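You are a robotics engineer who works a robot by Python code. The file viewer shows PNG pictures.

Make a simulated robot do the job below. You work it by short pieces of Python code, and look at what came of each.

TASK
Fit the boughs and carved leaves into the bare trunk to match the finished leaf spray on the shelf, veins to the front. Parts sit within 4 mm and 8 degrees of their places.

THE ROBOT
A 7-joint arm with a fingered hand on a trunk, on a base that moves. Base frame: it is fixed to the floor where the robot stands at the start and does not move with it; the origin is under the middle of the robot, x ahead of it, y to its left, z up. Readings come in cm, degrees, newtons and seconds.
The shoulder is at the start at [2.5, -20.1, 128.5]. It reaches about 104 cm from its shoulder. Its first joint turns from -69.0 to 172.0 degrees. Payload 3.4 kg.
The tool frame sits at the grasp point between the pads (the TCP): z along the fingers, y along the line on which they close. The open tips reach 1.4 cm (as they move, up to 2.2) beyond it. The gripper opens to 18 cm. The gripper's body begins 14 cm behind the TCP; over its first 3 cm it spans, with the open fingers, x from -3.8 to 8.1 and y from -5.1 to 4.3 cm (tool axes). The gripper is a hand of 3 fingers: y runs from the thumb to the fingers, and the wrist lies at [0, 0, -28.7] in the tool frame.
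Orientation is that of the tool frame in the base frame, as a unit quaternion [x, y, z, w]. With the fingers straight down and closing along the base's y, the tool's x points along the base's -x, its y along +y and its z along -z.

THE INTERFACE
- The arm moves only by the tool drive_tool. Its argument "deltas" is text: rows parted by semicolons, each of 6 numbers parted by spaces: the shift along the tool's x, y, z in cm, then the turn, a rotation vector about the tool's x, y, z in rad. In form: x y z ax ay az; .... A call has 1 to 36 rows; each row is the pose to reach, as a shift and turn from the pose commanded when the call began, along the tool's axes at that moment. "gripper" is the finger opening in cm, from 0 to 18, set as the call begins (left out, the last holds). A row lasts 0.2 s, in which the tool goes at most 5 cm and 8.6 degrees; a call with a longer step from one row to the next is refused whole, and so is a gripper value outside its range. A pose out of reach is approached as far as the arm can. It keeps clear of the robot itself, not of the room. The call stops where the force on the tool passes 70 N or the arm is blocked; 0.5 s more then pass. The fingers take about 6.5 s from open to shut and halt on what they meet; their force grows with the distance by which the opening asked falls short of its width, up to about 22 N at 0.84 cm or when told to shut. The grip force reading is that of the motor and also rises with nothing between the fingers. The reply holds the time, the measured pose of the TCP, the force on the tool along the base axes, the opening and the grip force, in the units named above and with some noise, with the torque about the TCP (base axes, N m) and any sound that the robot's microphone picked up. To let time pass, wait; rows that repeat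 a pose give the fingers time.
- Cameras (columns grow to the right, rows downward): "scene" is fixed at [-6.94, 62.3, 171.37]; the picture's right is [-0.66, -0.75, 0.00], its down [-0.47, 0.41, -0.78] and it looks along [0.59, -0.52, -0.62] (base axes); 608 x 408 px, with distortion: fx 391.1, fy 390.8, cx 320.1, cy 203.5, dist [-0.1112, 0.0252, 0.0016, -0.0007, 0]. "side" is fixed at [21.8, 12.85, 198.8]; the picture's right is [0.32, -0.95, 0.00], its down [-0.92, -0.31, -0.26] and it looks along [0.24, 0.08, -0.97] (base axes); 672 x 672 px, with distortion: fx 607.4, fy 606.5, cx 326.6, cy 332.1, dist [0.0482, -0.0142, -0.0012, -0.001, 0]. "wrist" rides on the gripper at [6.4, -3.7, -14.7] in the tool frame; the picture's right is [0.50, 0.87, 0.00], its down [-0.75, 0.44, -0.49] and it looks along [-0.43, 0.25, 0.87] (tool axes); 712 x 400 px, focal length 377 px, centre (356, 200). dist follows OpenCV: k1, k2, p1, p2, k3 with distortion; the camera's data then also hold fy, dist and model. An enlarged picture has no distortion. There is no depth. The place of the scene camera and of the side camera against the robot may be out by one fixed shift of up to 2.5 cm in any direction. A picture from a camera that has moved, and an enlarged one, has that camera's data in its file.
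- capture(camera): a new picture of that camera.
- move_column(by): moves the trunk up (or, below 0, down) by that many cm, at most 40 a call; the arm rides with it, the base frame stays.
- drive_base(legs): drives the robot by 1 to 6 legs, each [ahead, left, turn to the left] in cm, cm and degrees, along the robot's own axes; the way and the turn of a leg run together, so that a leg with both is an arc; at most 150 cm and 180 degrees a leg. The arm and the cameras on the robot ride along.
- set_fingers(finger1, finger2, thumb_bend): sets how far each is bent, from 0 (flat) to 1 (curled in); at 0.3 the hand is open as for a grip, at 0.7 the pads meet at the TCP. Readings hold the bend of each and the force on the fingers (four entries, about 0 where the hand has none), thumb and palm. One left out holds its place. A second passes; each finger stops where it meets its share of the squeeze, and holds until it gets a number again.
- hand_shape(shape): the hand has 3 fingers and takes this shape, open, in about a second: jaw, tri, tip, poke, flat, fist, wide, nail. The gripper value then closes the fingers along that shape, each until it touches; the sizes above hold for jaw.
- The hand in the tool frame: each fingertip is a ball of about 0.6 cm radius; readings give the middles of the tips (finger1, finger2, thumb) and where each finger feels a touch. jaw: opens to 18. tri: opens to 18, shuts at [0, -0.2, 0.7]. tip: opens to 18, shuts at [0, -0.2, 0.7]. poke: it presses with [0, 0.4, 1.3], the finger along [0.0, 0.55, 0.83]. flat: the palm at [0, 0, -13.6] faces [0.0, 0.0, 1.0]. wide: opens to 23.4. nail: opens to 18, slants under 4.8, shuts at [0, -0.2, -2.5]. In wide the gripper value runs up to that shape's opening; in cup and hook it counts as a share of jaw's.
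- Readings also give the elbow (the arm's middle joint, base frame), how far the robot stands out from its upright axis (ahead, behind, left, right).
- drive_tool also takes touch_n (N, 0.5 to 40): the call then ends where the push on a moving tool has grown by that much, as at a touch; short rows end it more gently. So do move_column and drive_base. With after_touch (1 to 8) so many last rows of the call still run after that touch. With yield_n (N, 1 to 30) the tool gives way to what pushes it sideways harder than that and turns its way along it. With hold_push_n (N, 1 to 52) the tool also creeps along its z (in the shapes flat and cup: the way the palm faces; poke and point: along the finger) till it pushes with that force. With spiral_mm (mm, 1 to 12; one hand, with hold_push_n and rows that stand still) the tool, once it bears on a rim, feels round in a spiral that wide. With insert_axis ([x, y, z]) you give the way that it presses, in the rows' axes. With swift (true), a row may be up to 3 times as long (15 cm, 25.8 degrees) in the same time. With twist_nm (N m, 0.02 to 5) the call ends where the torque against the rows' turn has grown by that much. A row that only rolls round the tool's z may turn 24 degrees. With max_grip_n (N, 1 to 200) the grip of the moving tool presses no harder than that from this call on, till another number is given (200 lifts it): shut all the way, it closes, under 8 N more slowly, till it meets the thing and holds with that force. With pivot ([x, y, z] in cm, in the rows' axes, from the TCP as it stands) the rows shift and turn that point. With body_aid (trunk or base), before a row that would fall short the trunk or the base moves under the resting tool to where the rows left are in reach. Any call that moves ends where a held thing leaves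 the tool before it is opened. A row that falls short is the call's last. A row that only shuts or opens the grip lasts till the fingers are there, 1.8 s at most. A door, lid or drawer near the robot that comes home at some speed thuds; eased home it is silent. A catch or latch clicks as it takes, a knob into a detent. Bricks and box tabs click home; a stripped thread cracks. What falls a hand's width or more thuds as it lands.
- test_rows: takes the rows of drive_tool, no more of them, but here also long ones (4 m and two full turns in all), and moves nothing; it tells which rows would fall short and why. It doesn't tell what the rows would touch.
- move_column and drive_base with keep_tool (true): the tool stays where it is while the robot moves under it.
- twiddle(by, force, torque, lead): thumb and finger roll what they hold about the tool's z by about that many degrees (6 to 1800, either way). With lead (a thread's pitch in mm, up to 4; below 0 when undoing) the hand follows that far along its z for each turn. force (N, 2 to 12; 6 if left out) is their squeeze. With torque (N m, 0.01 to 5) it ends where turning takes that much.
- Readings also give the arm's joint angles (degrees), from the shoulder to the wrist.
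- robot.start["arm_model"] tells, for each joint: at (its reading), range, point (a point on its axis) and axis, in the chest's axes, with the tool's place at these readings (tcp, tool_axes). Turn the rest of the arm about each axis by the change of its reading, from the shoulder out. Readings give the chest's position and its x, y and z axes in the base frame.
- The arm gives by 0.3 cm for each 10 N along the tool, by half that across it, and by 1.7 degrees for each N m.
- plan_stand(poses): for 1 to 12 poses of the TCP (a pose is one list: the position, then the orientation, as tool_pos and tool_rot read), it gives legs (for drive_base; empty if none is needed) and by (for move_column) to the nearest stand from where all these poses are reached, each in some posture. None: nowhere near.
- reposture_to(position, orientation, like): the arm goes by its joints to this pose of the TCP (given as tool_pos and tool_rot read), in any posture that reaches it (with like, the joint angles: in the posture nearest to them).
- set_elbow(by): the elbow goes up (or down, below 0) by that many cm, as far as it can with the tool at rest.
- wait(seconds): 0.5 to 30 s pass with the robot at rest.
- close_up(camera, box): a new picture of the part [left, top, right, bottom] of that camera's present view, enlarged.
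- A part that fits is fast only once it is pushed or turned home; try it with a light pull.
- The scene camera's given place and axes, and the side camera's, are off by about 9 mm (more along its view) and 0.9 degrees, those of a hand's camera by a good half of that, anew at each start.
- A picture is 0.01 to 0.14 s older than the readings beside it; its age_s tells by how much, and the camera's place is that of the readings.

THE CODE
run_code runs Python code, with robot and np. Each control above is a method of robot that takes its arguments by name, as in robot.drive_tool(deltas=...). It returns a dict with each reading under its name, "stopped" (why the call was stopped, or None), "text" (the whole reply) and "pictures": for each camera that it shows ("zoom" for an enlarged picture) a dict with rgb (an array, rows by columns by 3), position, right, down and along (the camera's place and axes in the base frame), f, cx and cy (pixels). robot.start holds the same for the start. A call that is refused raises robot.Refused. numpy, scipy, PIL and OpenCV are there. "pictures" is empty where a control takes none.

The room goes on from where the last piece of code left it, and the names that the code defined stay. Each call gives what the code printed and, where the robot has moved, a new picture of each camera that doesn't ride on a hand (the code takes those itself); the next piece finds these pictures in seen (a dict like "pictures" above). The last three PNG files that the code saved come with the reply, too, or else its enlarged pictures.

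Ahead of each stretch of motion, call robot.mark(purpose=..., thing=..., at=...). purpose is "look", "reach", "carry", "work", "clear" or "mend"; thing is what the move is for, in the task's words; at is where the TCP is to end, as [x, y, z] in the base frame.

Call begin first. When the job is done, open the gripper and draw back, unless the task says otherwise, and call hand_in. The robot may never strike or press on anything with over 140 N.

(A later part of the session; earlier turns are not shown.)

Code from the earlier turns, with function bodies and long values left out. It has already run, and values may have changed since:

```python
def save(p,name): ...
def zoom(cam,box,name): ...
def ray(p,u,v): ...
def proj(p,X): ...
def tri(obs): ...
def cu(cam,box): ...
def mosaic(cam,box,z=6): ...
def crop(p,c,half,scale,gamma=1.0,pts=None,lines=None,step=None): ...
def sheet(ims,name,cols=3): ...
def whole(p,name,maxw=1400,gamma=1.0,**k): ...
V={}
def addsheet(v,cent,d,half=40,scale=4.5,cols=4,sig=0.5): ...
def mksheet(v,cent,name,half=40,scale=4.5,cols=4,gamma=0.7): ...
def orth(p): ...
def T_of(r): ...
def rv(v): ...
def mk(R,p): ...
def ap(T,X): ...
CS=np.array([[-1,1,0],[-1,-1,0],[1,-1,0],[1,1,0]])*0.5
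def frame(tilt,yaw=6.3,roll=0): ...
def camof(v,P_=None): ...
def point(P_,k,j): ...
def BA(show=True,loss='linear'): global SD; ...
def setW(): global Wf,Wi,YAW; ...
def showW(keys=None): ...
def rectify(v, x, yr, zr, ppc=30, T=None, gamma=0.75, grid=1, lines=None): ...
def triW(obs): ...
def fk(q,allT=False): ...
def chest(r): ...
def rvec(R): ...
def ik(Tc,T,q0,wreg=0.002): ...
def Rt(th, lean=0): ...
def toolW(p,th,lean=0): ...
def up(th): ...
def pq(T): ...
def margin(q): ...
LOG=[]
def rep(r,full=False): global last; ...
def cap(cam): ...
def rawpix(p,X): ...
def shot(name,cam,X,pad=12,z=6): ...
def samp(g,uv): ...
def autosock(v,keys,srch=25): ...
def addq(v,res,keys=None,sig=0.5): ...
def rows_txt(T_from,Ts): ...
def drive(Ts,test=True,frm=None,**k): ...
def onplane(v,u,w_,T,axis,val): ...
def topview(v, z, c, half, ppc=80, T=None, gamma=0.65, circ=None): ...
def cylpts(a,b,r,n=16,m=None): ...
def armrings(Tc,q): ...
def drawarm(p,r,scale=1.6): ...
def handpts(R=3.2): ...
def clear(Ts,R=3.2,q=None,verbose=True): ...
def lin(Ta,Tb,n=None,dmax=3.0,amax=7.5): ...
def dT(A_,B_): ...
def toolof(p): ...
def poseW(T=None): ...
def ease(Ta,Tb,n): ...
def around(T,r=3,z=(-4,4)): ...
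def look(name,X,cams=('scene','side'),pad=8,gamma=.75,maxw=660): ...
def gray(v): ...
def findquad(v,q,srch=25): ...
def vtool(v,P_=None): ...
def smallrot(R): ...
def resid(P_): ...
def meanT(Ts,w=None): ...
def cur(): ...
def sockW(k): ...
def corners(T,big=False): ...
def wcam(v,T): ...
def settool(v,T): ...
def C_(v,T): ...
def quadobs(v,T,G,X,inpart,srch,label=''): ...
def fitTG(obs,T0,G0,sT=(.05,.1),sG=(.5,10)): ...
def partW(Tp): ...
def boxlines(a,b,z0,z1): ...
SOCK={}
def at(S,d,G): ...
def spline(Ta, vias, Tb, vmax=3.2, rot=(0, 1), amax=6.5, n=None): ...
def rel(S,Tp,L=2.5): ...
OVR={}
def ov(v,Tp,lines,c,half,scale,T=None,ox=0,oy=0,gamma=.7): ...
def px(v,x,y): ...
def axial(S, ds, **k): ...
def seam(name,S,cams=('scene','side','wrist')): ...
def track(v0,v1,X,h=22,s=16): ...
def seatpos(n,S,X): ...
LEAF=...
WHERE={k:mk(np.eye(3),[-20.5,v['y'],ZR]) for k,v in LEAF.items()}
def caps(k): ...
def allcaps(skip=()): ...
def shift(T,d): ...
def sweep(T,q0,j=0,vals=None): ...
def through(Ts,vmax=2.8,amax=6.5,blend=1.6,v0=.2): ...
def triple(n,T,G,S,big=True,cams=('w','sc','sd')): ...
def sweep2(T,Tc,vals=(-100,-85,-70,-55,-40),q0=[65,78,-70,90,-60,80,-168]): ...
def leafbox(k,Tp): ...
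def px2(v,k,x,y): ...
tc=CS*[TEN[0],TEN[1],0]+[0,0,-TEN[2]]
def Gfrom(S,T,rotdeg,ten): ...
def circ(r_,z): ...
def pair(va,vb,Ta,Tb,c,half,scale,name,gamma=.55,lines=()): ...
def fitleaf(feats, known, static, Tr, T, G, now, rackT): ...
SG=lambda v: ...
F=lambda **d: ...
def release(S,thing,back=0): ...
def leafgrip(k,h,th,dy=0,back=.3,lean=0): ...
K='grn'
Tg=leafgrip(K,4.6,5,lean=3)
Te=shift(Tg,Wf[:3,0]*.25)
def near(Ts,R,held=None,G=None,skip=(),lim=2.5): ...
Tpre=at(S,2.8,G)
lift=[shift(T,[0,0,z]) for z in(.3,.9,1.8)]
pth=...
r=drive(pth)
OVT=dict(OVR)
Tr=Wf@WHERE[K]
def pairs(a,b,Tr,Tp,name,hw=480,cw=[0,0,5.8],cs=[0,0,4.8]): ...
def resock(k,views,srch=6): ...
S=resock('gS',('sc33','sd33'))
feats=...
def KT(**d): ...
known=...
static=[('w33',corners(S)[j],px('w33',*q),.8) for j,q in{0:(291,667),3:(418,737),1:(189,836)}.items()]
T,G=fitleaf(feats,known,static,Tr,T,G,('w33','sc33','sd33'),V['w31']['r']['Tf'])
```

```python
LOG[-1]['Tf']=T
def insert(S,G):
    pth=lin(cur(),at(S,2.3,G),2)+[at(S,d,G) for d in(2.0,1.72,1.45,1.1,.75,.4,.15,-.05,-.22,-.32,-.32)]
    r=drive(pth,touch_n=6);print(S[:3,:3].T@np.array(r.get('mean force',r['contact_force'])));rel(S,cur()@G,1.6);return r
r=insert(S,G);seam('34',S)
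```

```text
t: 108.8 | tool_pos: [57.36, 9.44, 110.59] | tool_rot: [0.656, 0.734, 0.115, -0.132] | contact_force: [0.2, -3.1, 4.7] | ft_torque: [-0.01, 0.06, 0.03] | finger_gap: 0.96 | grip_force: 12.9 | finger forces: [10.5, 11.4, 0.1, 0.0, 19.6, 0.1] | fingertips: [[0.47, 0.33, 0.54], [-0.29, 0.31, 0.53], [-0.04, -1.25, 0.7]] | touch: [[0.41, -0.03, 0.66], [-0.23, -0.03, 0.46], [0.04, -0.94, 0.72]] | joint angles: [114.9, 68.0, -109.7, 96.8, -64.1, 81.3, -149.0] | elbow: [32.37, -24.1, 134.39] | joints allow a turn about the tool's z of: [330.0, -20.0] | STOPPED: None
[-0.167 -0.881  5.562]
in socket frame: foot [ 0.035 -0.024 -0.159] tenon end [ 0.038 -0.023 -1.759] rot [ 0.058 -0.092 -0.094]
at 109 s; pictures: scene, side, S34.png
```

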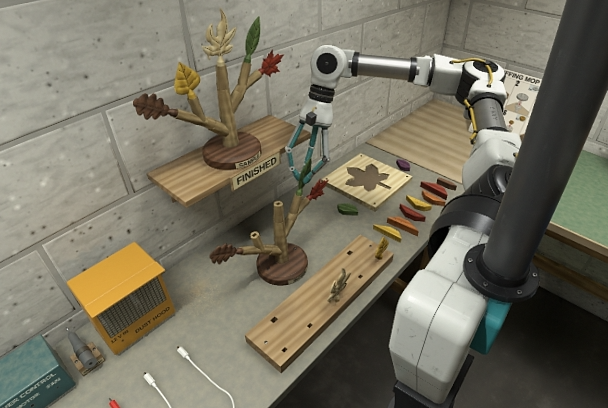

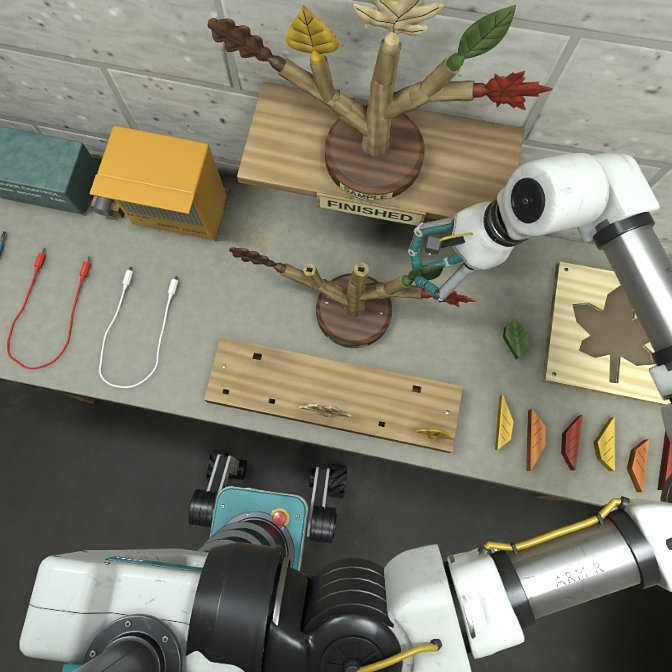

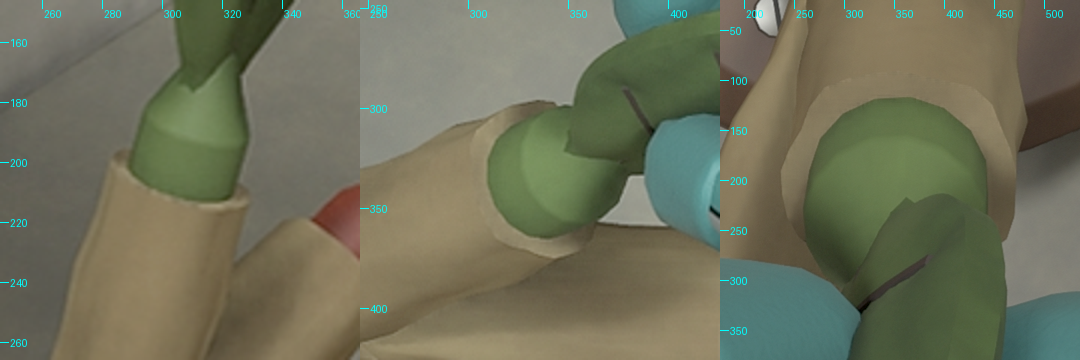

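```python
r=release(S,'green leaf');WHERE[K]=Wi@S;print(poseW());showW(['yTip','gTip','rTip','smTL','smTR','shFL','sgTL'])
for k,s,h,ths in(('yel','yS',3.8,(25,33,38)),('crm','tT',3.8,(-20,-28,-35))):
    for th in ths:
        Tg=leafgrip(k,h,th,back=.45,lean=-.7);Gx=np.linalg.inv(Tg)@Wf@WHERE[k];print(k,th)
        sweep(at(SOCK[s],0,Gx),[100,40,-100,85,-80,100,-125],2,[-130,-110])
        near([at(SOCK[s],0,Gx)],3.05,skip=(k,),lim=4);near([Tg],3.05,skip=(k,),lim=4);clear([Tg],3.05);clear([at(SOCK[s],0,Gx)],3.05)
```

```text
t: 111.6 | tool_pos: [57.23, 9.54, 110.57] | tool_rot: [0.656, 0.735, 0.113, -0.132] | contact_force: [0.3, -0.8, -0.4] | ft_torque: [0.0, 0.03, -0.01] | finger_gap: 4.82 | grip_force: 0.1 | finger forces: [0.0, 0.0, 0.0, 0.0, 0.1, 0.0] | fingertips: [[2.64, 1.54, 0.69], [-2.61, 1.49, 0.65], [0.03, -3.03, 0.69]] | joint angles: [114.9, 68.0, -109.7, 96.9, -64.1, 81.3, -148.9] | elbow: [32.37, -24.1, 134.39] | joints allow a turn about the tool's z of: [330.0, -20.0] | STOPPED: None
[  0.377  -9.457 110.569] tilt -20.02 back 0.29 roll -0.31
yTip [ 14.077  10.475 142.968] 
gTip [ 13.792 -10.717 147.628] 
rTip [ 13.654 -17.942 137.139] 
smTL [  8.037   4.889 118.581] 
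smTR [  7.999  -2.779 118.58 ] 
shFL [  6.81   19.947 116.809] 
sgTL [  6.356   7.495 116.576] 
yel 25
   [ 120.    2. -130.   77.  -66.   97. -118.] err 0.0 margin 17 elbow [ 44.  14. 145.] {'shelf': 6.2, 'sbase': 12.1, 'sample': 1.8}
   [ 108.    9. -110.   76.  -83.  111. -114.] err 0.0 margin 4 elbow [ 47.  10. 138.] {'shelf': 6.2, 'sbase': 12.1, 'sample': 1.7}
1 {('hand', 'oak'): (2.01, 0), ('hand', 'bR'): (2.44, 0)}
1 {}
{('hand', 'table'): (3.6, 0), ('hand', 'rack'): (1.4, 0)} q [ 105.   63. -123.  134. -105.   95. -104.] err 0.03 margin 10
{('arm', 'sample'): (1.9, 0), ('hand', 'shelf'): (1.9, 0), ('hand', 'sign'): (1.6, 0), ('hand', 'sbase'): (2.6, 0)} q [ 115.    6. -121.   77.  -73.  103. -116.] err 0.02 margin 12
yel 33
   [ 117.   -2. -130.   72.  -69.  103. -118.] err 0.0 margin 12 elbow [ 44.  17. 143.] {'shelf': 5.6, 'sbase': 13.8, 'sample': 3.5}
   [ 105.    4. -110.   71.  -87.  118. -115.] err 0.0 margin -3 elbow [ 47.  14. 137.] {'shelf': 5.6, 'sbase': 11.5, 'sample': 2.9}
1 {('hand', 'oak'): (1.85, 0), ('hand', 'bR'): (2.03, 0)}
1 {('hand', 'crm'): (2.71, 0)}
{('hand', 'table'): (3.2, 0), ('hand', 'rack'): (1.1, 0)} q [ 104.   53. -126.  132. -105.   99.  -96.] err 0.03 margin 12
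{('arm', 'shelf'): (5.6, 0), ('arm', 'sample'): (3.3, 0), ('hand', 'shelf'): (1.7, 0), ('hand', 'sign'): (2.2, 0), ('hand', 'sbase'): (3.1, 0)} q [ 114.    0. -124.   72.  -74.  108. -117.] err 0.02 margin 7
yel 38
   [ 115.   -5. -130.   69.  -71.  108. -118.] err 0.0 margin 7 elbow [ 44.  19. 142.] {'shelf': 5.5, 'sbase': 14.8, 'sample': 4.2}
   [ 103.    1. -110.   68.  -90.  122. -116.] err 0.0 margin -7 elbow [ 47.  16. 135.] {'shelf': 5.5, 'sbase': 11.1, 'sample': 3.9}
1 {('hand', 'oak'): (1.78, 0), ('hand', 'bR'): (1.78, 0)}
1 {('hand', 'crm'): (1.71, 0)}
{('hand', 'table'): (3.1, 0), ('hand', 'rack'): (0.9, 0)} q [ 102.   47. -127.  130. -104.  101.  -92.] err 0.03 margin 14
{('arm', 'shelf'): (5.5, 0), ('arm', 'sample'): (4.1, 0), ('hand', 'shelf'): (1.7, 0), ('hand', 'sign'): (2.6, 0), ('hand', 'sbase'): (3.6, 0)} q [ 112.   -3. -126.   69.  -75.  111. -117.] err 0.03 margin 4
crm -20
   [ 129.   56. -130.   99.  -52.   68. -147.] err 0.0 margin 17 elbow [ 35. -20. 141.] {'shelf': 12.5, 'sbase': 10.6, 'sample': 2.8}
   [ 115.   60. -110.   98.  -60.   75. -142.] err 0.0 margin 30 elbow [ 36. -21. 136.] {'shelf': 12.4, 'sbase': 10.6, 'sample': 2.3}
1 {('hand', 'trunk'): (2.39, 0), ('hand', 'grn'): (2.86, 0)}
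1 {}
{('hand', 'table'): (3.8, 0), ('hand', 'rack'): (1.7, 0)} q [  99.   73. -118.  134.  -92.   57. -118.] err 0.03 margin 10
{('arm', 'sample'): (2.3, 0), ('hand', 'shelf'): (2.1, 0), ('hand', 'sign'): (1.8, 0), ('hand', 'sbase'): (2.5, 0)} q [ 113.   60. -108.   98.  -61.   76. -142.] err 0.00 margin 30
crm -28
   [ 127.   61. -130.   99.  -47.   65. -154.] err 0.0 margin 17 elbow [ 34. -22. 139.] {'shelf': 10.9, 'sbase': 10.5, 'sample': 4.8}
   [ 112.   64. -110.   98.  -55.   71. -148.] err 0.0 margin 24 elbow [ 34. -23. 134.] {'shelf': 10.8, 'sbase': 10.5, 'sample': 4.4}
1 {('hand', 'trunk'): (1.98, 0), ('hand', 'grn'): (2.52, 0)}
1 {}
{('hand', 'table'): (3.4, 0), ('hand', 'rack'): (1.3, 0)} q [  98.   80. -121.  132.  -86.   49. -131.] err 0.02 margin 12
{('arm', 'sample'): (4.4, 0), ('hand', 'shelf'): (2.1, 0), ('hand', 'sign'): (2.0, 0), ('hand', 'sbase'): (2.6, 0)} q [ 110.   64. -107.   98.  -56.   72. -148.] err 0.00 margin 24
crm -35
   [ 124.   65. -130.  100.  -42.   62. -160.] err 0.0 margin 12 elbow [ 33. -24. 137.] {'shelf': 9.2, 'sbase': 10.6, 'sample': 6.7}
   [ 110.   68. -110.   98.  -50.   68. -154.] err 0.0 margin 18 elbow [ 33. -24. 133.] {'shelf': 9.3, 'sbase': 10.6, 'sample': 6.5}
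1 {('hand', 'trunk'): (1.63, 0), ('hand', 'grn'): (2.32, 0)}
1 {}
{('hand', 'table'): (3.2, 0), ('hand', 'rack'): (1.0, 0)} q [  96.   84. -123.  130.  -78.   44. -144.] err 0.02 margin 14
{('hand', 'shelf'): (2.3, 0), ('hand', 'sign'): (2.1, 0), ('hand', 'sbase'): (2.6, 0)} q [ 107.   68. -106.   98.  -51.   68. -154.] err 0.01 margin 18
at 112 s; pictures: scene, side
```

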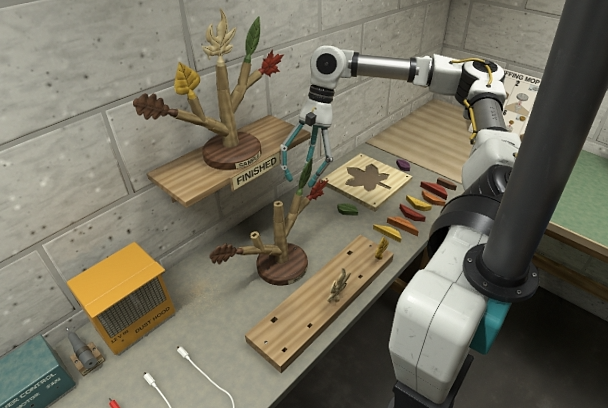

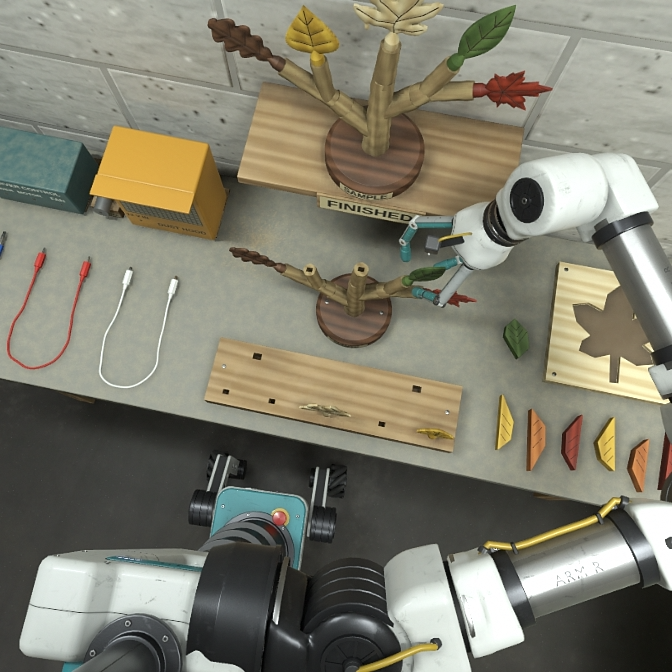

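```python
LEAF['grn']['h']=10.7;LEAF['oak']['h']=10;LEAF['red']['h']=8.8;LEAF['yel']['h']=8.6;LEAF['crm']['h']=11.6
K='yel';Tg=leafgrip(K,4.0,32,back=.35);Te=shift(Tg,Wf[:3,0]*.25);T=cur()
Tup=shift(T,S[:3,2]*9.5)
pth=through([T,Tup,toolW([-8,-16,118],-12),shift(Te,[0,0,10]),Te],vmax=2.8)
assert near(pth,3.05)>.5;clear(pth,3.05)
robot.mark(purpose='reach',thing='yellow leaf',at=[float(x) for x in Tg[:3,3]])
r=drive(pth);print(poseW(),'want',poseW(Tg))
assert r['stopped'] is None and np.linalg.norm(cur()[:3,3]-Te[:3,3])<.6
look('35',leafbox(K,Wf@WHERE[K]),('scene','side','wrist'),pad=20)
r=drive(lin(cur(),Tg,2)+[Tg]*7,gripper=0,max_grip_n=13);print(poseW())
look('36',leafbox(K,Wf@WHERE[K]),('scene','side','wrist'),pad=20)
```

```text
21 {('hand', 'red'): (2.31, 0), ('hand', 'grn'): (0.89, 0), ('hand', 'yel'): (0.74, 17)}
{('hand', 'shelf'): (2.3, 1), ('hand', 'sign'): (2.2, 0), ('hand', 'sbase'): (2.7, 0), ('hand', 'table'): (3.5, 20), ('hand', 'rack'): (1.4, 20)} q [ 105.   54. -127.  133. -105.   98.  -96.] err 0.00 margin 9
t: 116.4 | tool_pos: [38.22, -1.06, 92.91] | tool_rot: [0.638, 0.72, -0.182, 0.204] | contact_force: [0.3, 0.7, 0.3] | ft_torque: [-0.01, 0.02, -0.01] | finger_gap: 4.85 | grip_force: 0.0 | finger forces: [0.1, 0.1, 0.0, 0.0, 0.0, 0.1] | fingertips: [[2.64, 1.54, 0.69], [-2.7, 1.47, 0.73], [0.03, -3.03, 0.69]] | joint angles: [103.6, 54.4, -124.8, 133.0, -105.5, 99.0, -96.4] | elbow: [39.49, -18.06, 132.4] | joints allow a turn about the tool's z of: [270.0, -80.0] | STOPPED: None
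[-19.832 -17.794  92.89 ] tilt 31.70 back 0.04 roll 0.11 want [-20.14  -17.682  92.839] tilt 32.00 back 0.00 roll 0.00
t: 118.7 | tool_pos: [37.95, -0.91, 92.81] | tool_rot: [0.638, 0.719, -0.182, 0.208] | contact_force: [-0.6, -0.5, -0.2] | mean force: [-0.13, 0.25, -0.14] | ft_torque: [0.0, -0.02, -0.01] | finger_gap: 1.22 | grip_force: 12.4 | finger forces: [11.5, 9.2, 0.1, 0.1, 14.7, 0.1] | fingertips: [[0.37, 0.51, 0.4], [-0.5, 0.48, 0.58], [0.05, -1.25, 0.65]] | touch: [[0.33, 0.19, 0.57], [-0.39, 0.18, 0.56], [0.08, -0.74, 0.63]] | joint angles: [103.3, 53.9, -124.8, 133.5, -105.6, 99.2, -95.3] | elbow: [39.72, -17.43, 132.01] | joints allow a turn about the tool's z of: [270.0, -80.0] | STOPPED: None
[-20.011 -17.669  92.854] tilt 32.00 back -0.22 roll 0.01
at 119 s; pictures: scene, side, L35.png, L36.png
```

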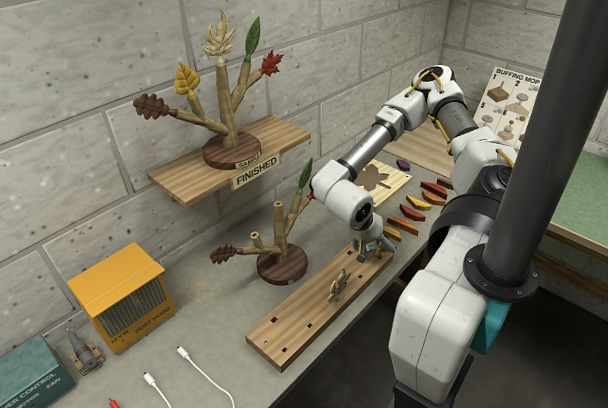

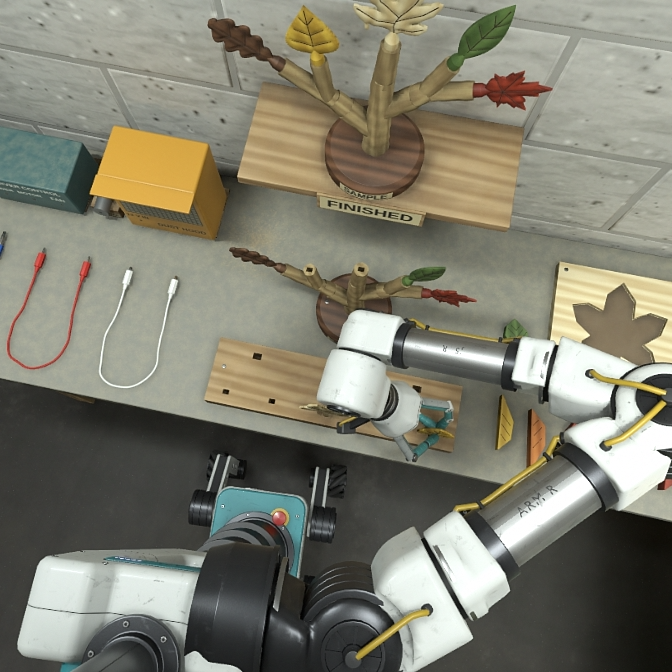

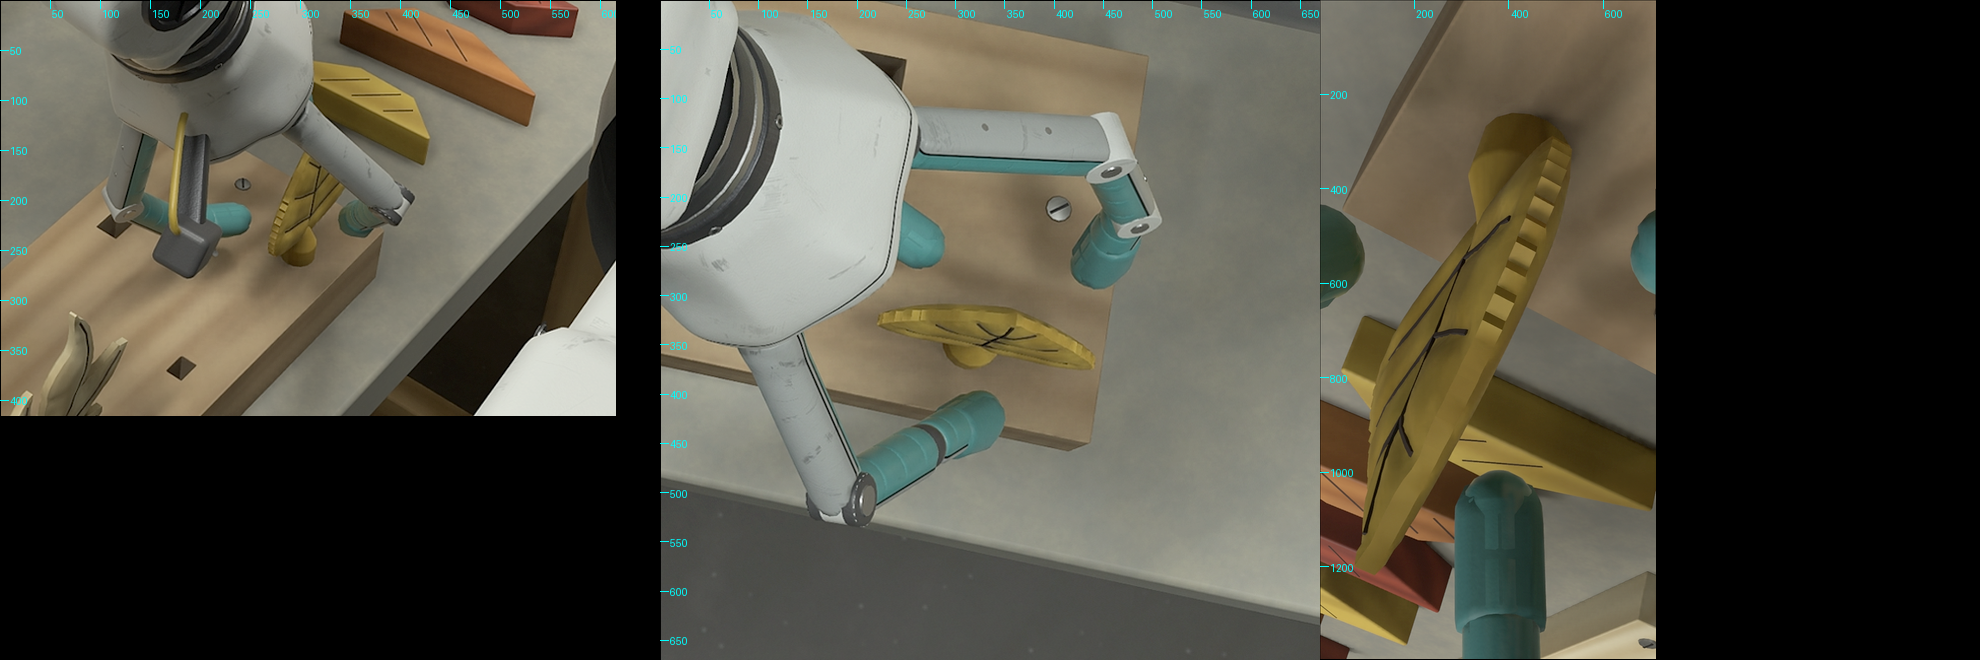

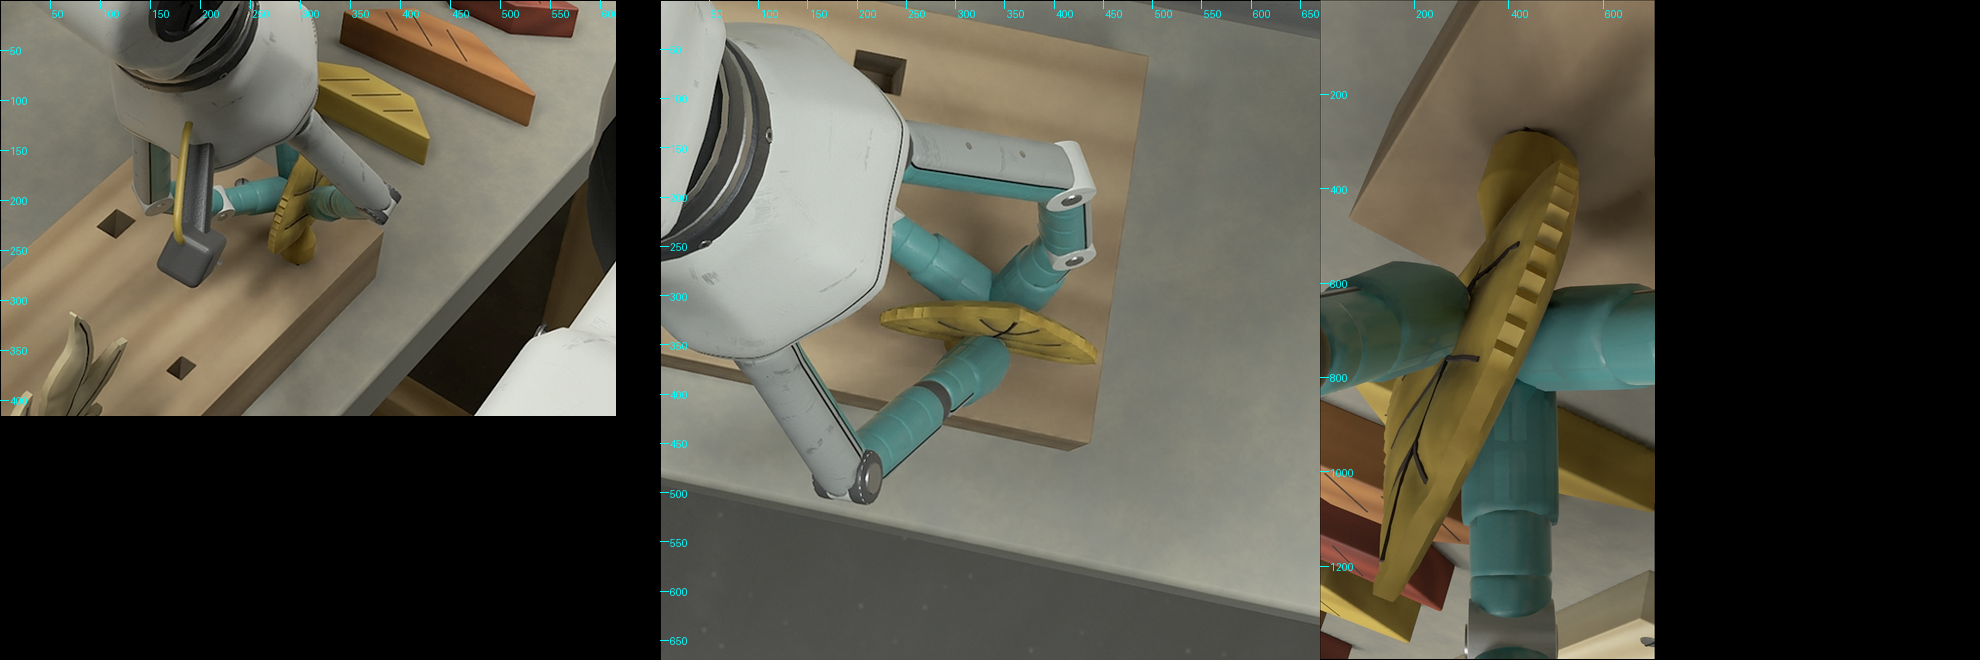

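```python
for c,v in(('scene','scT36'),('side','sdT36')): shot(v,c,[SOCK[k][:3,3] for k in('yS','tT')],10)
S=resock('yS',('scT36','sdT36'));resock('tT',('scT36','sdT36'))
T=cur();G=np.linalg.inv(T)@Wf@shift(WHERE[K],[.03,-.05,.17]);Tpre=at(S,2.8,G);print(poseW(Tpre))
lift=[shift(T,[0,0,z]) for z in(.3,.9,1.8)]
pth=lift+through([lift[-1],shift(T,[0,0,9]),toolW([-14,-9,109],35),shift(at(S,5,G),Wf[:3,0]*-9),shift(at(S,5.3,G),Wf[:3,0]*-.5),Tpre],vmax=2.7,v0=.5)
assert near(pth,1.1,K,G)>.4;q=clear(pth+[at(S,0,G)],1.1)
robot.mark(purpose='carry',thing='yellow leaf',at=[float(x) for x in at(S,0,G)[:3,3]])
r=drive(pth);print(poseW(),'want',poseW(Tpre));rel(S,cur()@G,1.6)
look('37',np.r_[leafbox(K,cur()@G),[S[:3,3]]],('scene','side','wrist'),pad=20)
triple('37',cur(),G,S,False);OVT=dict(OVR)
Tr=Wf@WHERE[K];T=cur();V['sc35']=V['sc0']
pairs('35','37',Tr,T@G,'a2.png',520,cw=[0,0,4.5],cs=[0,0,4])
```

```text
scT36 score 0.99 sdT36 score 0.99 socket moved [ 0.005  0.017 -0.006] [0.0, 0.0]
scT36 score 0.99 sdT36 score 0.99 socket moved [-0.01   0.001  0.011] [0.01, 0.01]
[  0.475   9.767 109.913] tilt 42.50 back -0.22 roll 0.01
25 {('part', 'bR'): (0.58, 24)}
{('arm', 'shelf'): (5.9, 25), ('arm', 'sample'): (3.6, 25), ('hand', 'shelf'): (1.9, 25), ('hand', 'sign'): (2.7, 25), ('hand', 'sbase'): (3.7, 25), ('hand', 'table'): (4.6, 0), ('hand', 'rack'): (2.5, 0)} q [ 117.   -1. -129.   73.  -70.  103. -117.] err 0.00 margin 8
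t: 124.4 | tool_pos: [55.1, 28.78, 109.73] | tool_rot: [0.619, 0.696, -0.24, 0.272] | contact_force: [-0.5, -0.1, 0.0] | ft_torque: [0.02, 0.0, 0.02] | finger_gap: 1.23 | grip_force: 12.9 | finger forces: [11.1, 8.8, 0.1, 0.0, 17.0, 0.0] | fingertips: [[0.38, 0.29, 0.58], [-0.59, 0.27, 0.46], [0.05, -1.29, 0.67]] | touch: [[0.24, -0.04, 0.83], [-0.49, -0.05, 0.42], [0.01, -0.98, 0.74]] | joint angles: [117.3, 0.3, -124.1, 73.8, -72.1, 107.2, -116.7] | elbow: [43.91, 15.55, 144.14] | joints allow a turn about the tool's z of: [290.0, -50.0] | STOPPED: None
[  0.453   9.849 109.835] tilt 42.52 back -0.11 roll -0.08 want [  0.475   9.767 109.913] tilt 42.50 back -0.22 roll 0.01
in socket frame: foot [-0.026  0.095  2.739] tenon end [-0.027  0.094  1.139] rot [-0.015  0.041 -0.132]
at 124 s; pictures: scene, side, L37.png, a1.png, a2.png
```

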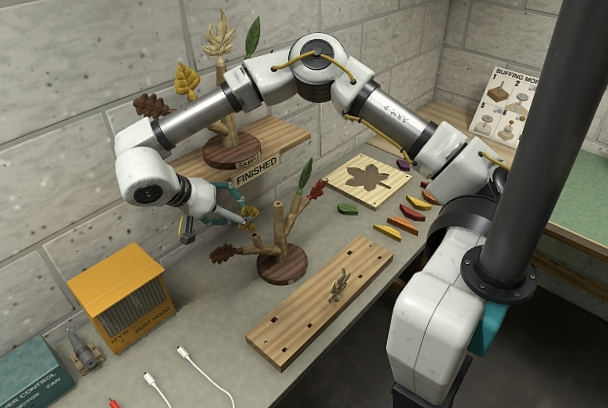

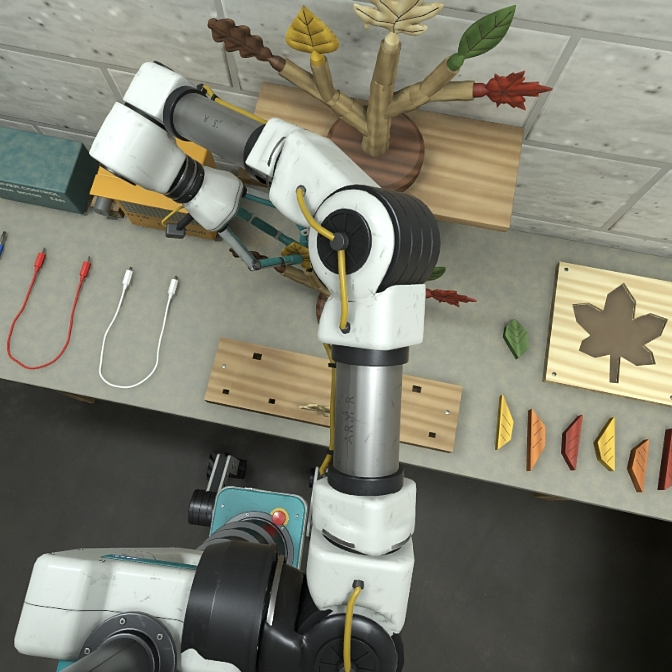

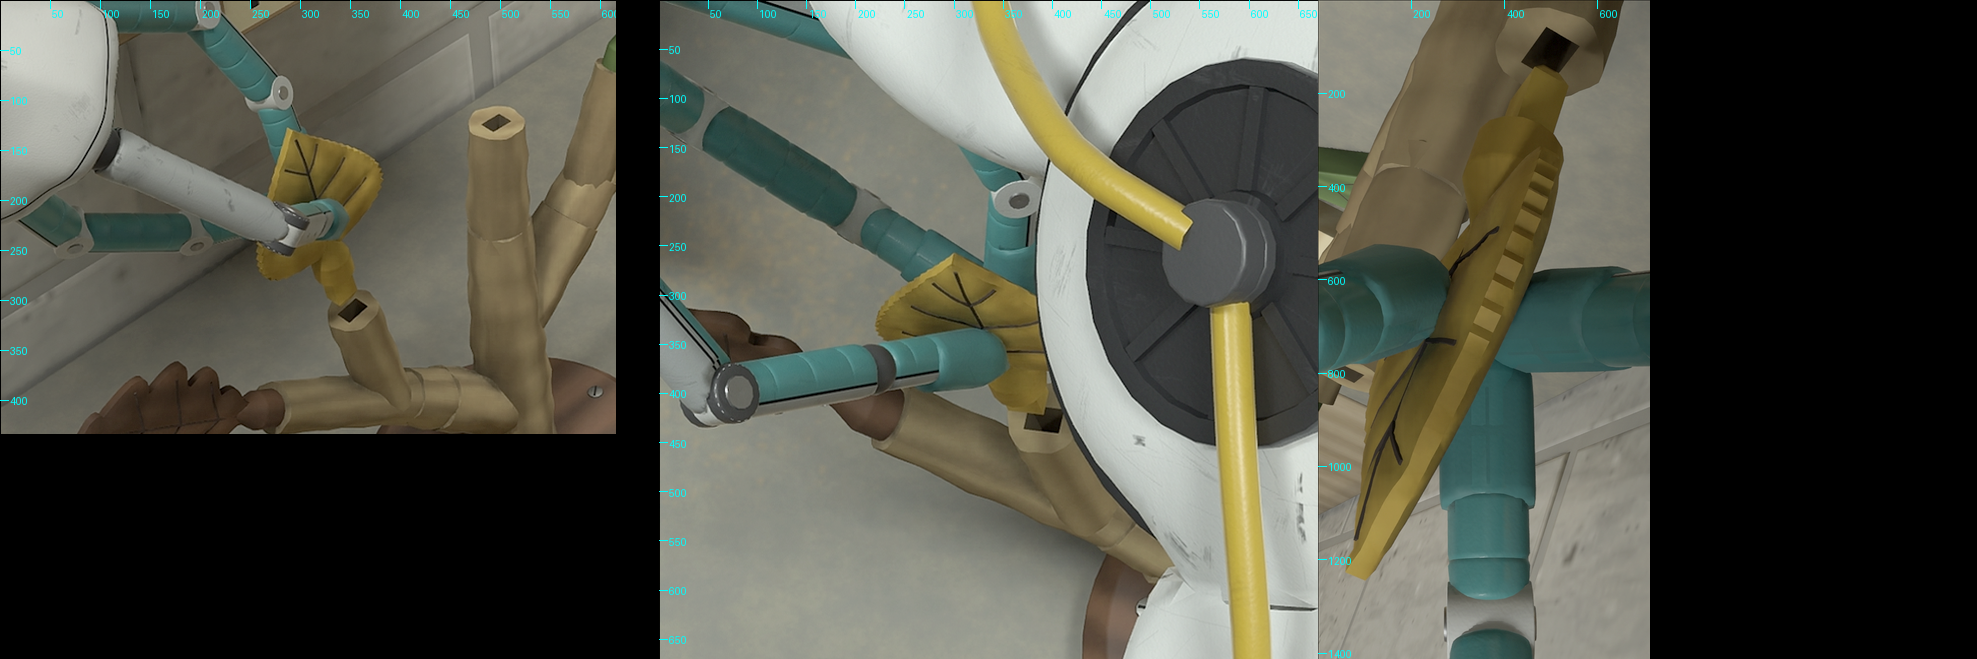

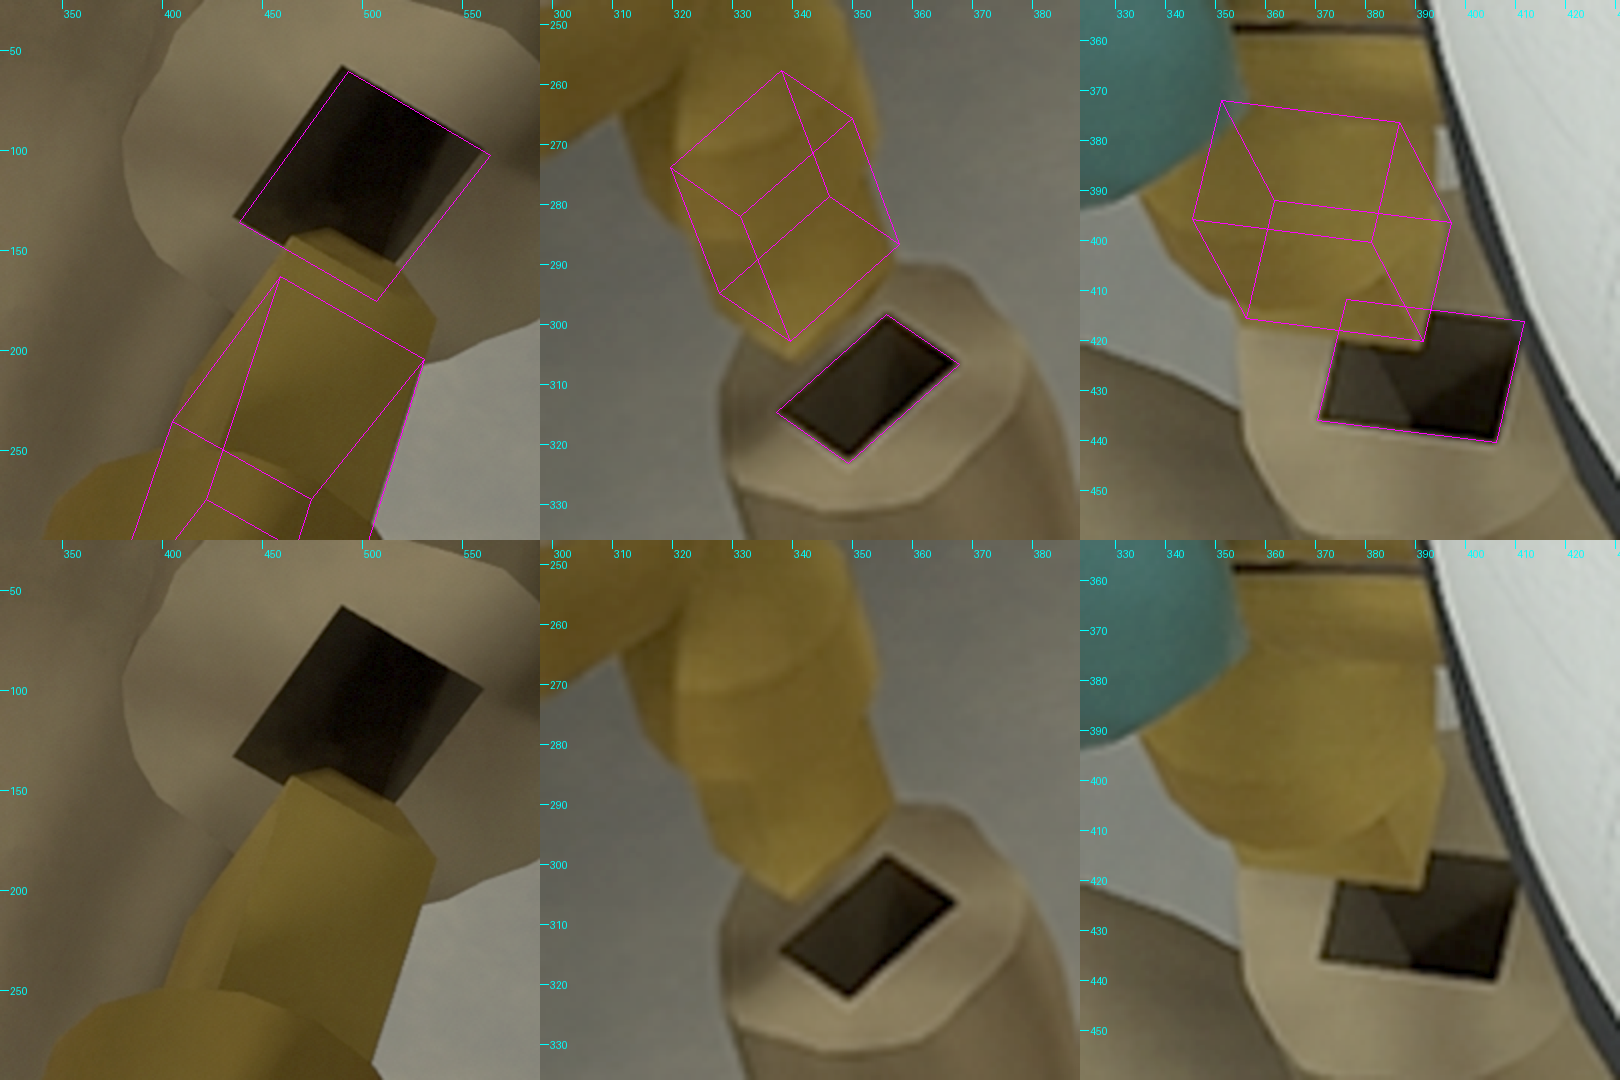

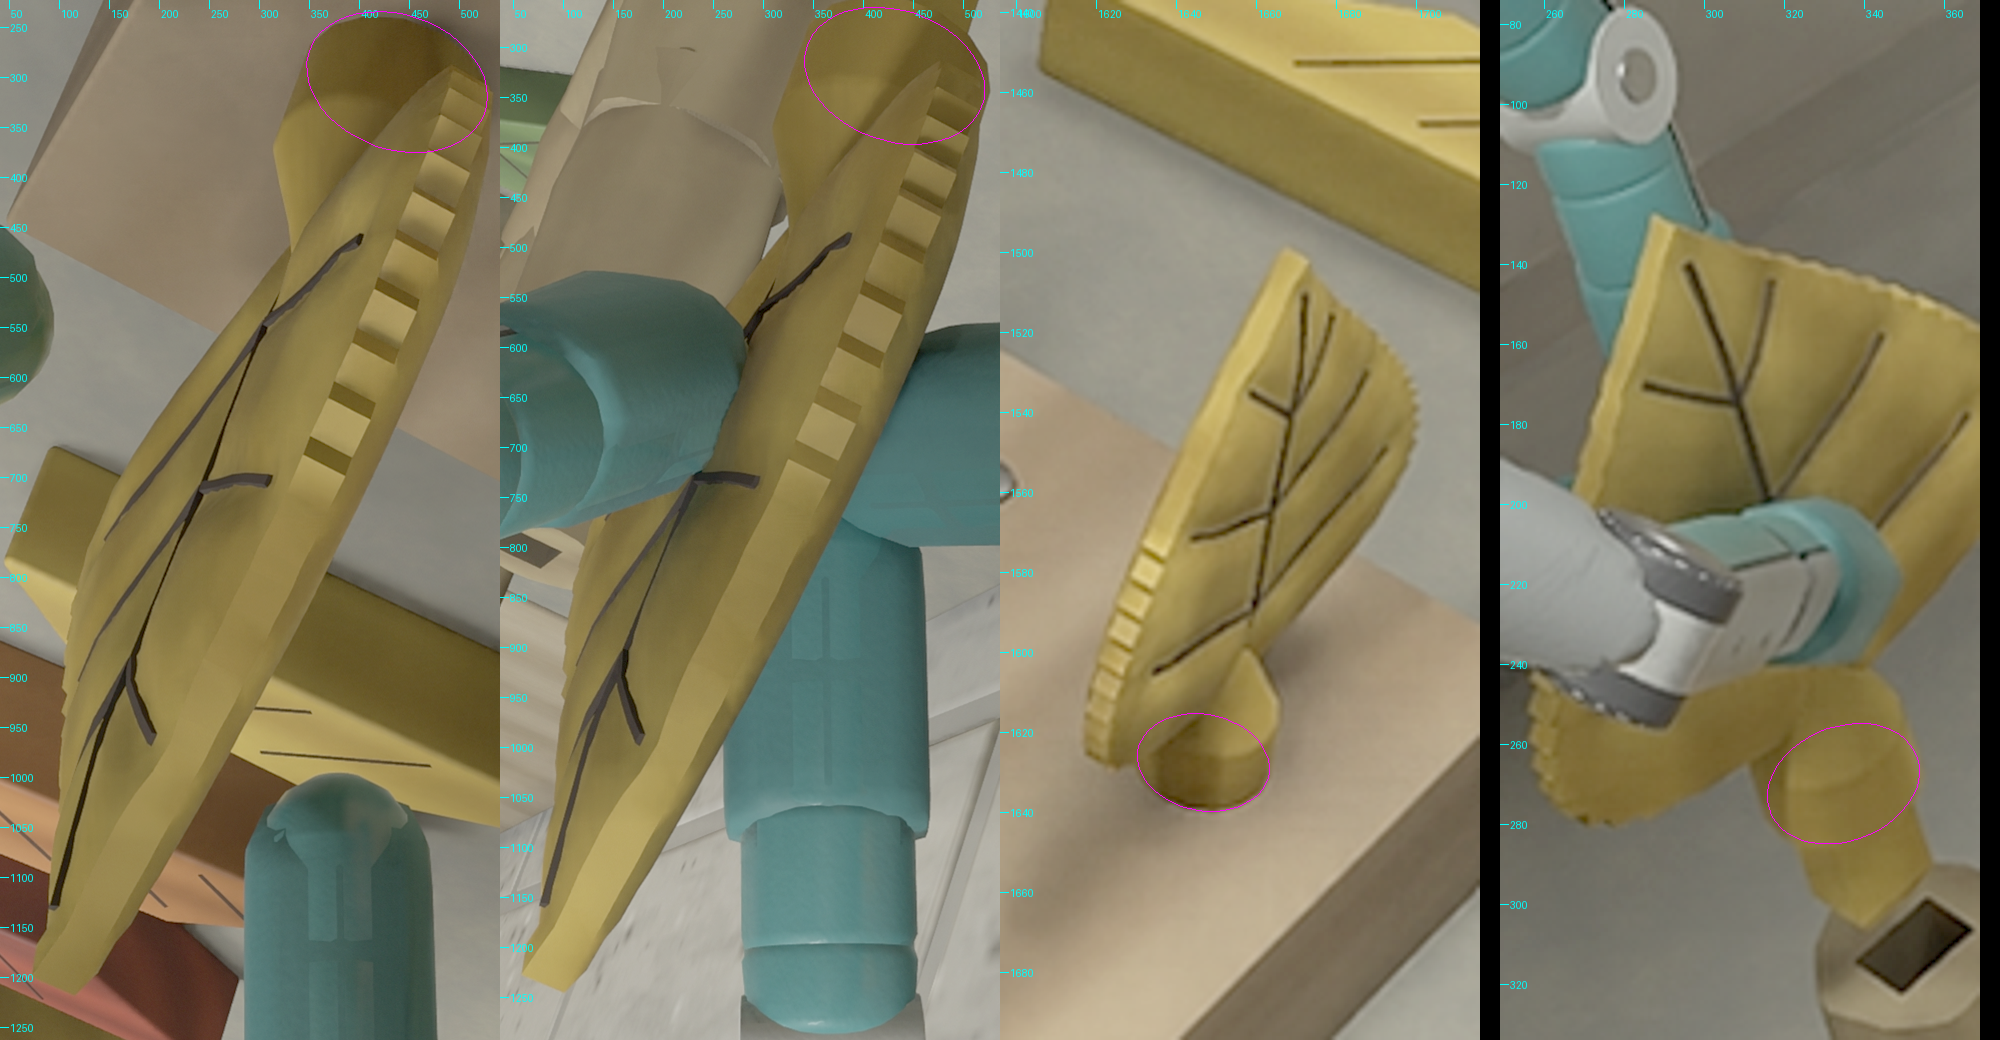

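```python
feats=dict(top=F(w35=(55,907),sc35=(1305,293),w37=(544,905),sc37=(1688,263)),lu=F(w35=(152,739),sc35=(1250,393),w37=(640,738),sc37=(1644,384)),lm=F(w35=(270,481),sc35=(1191,540),w37=(758,481)),
 ll=F(w35=(361,239),sc35=(1153,673),w37=(850,238)),ru=F(sc35=(1333,315),sc37=(1773,280)),rm=F(sc35=(1368,370),sc37=(1883,334),w35=(79,680),w37=(576,666)))
known=[('w35',np.zeros(3),px('w35',396,85),3)]
OVR.update(OVT)
static=[('w37',corners(S)[j],px('w37',*q),.8) for j,q in{0:(342,605),3:(485,689),1:(232,756)}.items()]
res={}
for L in(1.33,1.42,1.5):
    tc=CS*[.7,1,0]+[0,0,-L]
    kk=KT(w37={0:(290,776),3:(437,860),1:(184,929)},sc37={3:(715,859),0:(789,903),1:(896,807)},sd37={0:(1239,868),1:(1422,890),2:(1446,770)})
    res[L]=fitleaf(feats,known+kk,static,Tr,T,G,('w37','sc37','sd37'),V['w35']['r']['Tf']);rel(S,res[L][0]@res[L][1],1.7)
```

```text
rms 0.78 max 3.7 at 23 dT [ 0.063 -0.101 -0.064  0.064  0.072  0.028] sdG [0.007 0.023 0.025] [0.149 0.096 0.215]
{'top': [-0.39, -0.01, 7.85], 'lu': [-0.34, 0.8, 6.87], 'lm': [-0.39, 1.77, 5.35], 'll': [-0.47, 2.35, 3.73], 'ru': [-0.32, -0.85, 6.84], 'rm': [-0.42, -1.74, 5.36]}
in socket frame: foot [-0.017  0.123  2.585] tenon end [-0.014  0.176  0.886] rot [ 1.757 -0.124  0.99 ]
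rms 0.69 max 3.5 at 23 dT [ 0.051 -0.071 -0.041  0.053  0.031  0.026] sdG [0.008 0.023 0.025] [0.148 0.096 0.216]
{'top': [-0.36, -0.07, 7.78], 'lu': [-0.31, 0.74, 6.8], 'lm': [-0.37, 1.73, 5.29], 'll': [-0.45, 2.3, 3.66], 'ru': [-0.29, -0.91, 6.76], 'rm': [-0.4, -1.79, 5.28]}
in socket frame: foot [-0.024  0.132  2.676] tenon end [-0.013  0.169  0.976] rot [ 1.275 -0.399  0.92 ]
rms 0.69 max 3.3 at 23 dT [ 0.041 -0.043 -0.02   0.044 -0.007  0.025] sdG [0.008 0.023 0.025] [0.146 0.096 0.216]
{'top': [-0.33, -0.13, 7.72], 'lu': [-0.28, 0.68, 6.74], 'lm': [-0.35, 1.7, 5.24], 'll': [-0.43, 2.27, 3.61], 'ru': [-0.26, -0.97, 6.69], 'rm': [-0.37, -1.84, 5.21]}
in socket frame: foot [-0.032  0.14   2.756] tenon end [-0.013  0.165  1.056] rot [ 0.849 -0.644  0.857]
at 124 s; pictures: none, as the robot has not moved
```

```python
T,G=res[1.42];LOG[-1]['Tf']=T;print(poseW(at(S,0,G)));clear([at(S,2,G),at(S,0,G)],3.05)
r=insert(S,G);seam('38',S)
```

```text
[  0.564   9.247 107.16 ] tilt 43.74 back 0.73 roll -0.60
{('arm', 'shelf'): (5.6, 1), ('arm', 'sample'): (3.3, 1), ('hand', 'shelf'): (1.6, 1), ('hand', 'sign'): (2.2, 1), ('hand', 'sbase'): (3.2, 1)} q [ 115.   -1. -127.   72.  -72.  105. -116.] err 0.00 margin 8
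t: 127.7 | tool_pos: [55.3, 28.26, 107.12] | tool_rot: [0.62, 0.688, -0.253, 0.279] | contact_force: [-1.1, 0.4, 1.7] | ft_torque: [0.0, 0.01, -0.01] | finger_gap: 1.21 | grip_force: 12.7 | finger forces: [11.9, 8.9, 0.0, 0.0, 17.9, 0.0] | fingertips: [[0.38, 0.31, 0.57], [-0.58, 0.27, 0.63], [0.01, -1.32, 0.56]] | touch: [[0.29, 0.02, 0.67], [-0.53, 0.0, 0.66], [-0.01, -0.96, 0.52]] | joint angles: [114.4, -0.7, -125.7, 72.5, -73.3, 106.8, -115.6] | elbow: [44.6, 16.56, 142.1] | joints allow a turn about the tool's z of: [290.0, -50.0] | stopped in row 13: the force on the tool changed by as much as was asked; the commanded pose now lies on the row's line, as far along as the tool got | STOPPED: stopped in row 13: the force on the tool changed by as much as was asked; the commanded pose now lies on the row's line, as far along as the tool got
[-1.045  0.208  1.768]
in socket frame: foot [0.055 0.011 0.031] tenon end [ 0.056 -0.004 -1.569] rot [-0.538 -0.042  0.075]
at 128 s; pictures: scene, side, S38.png
```

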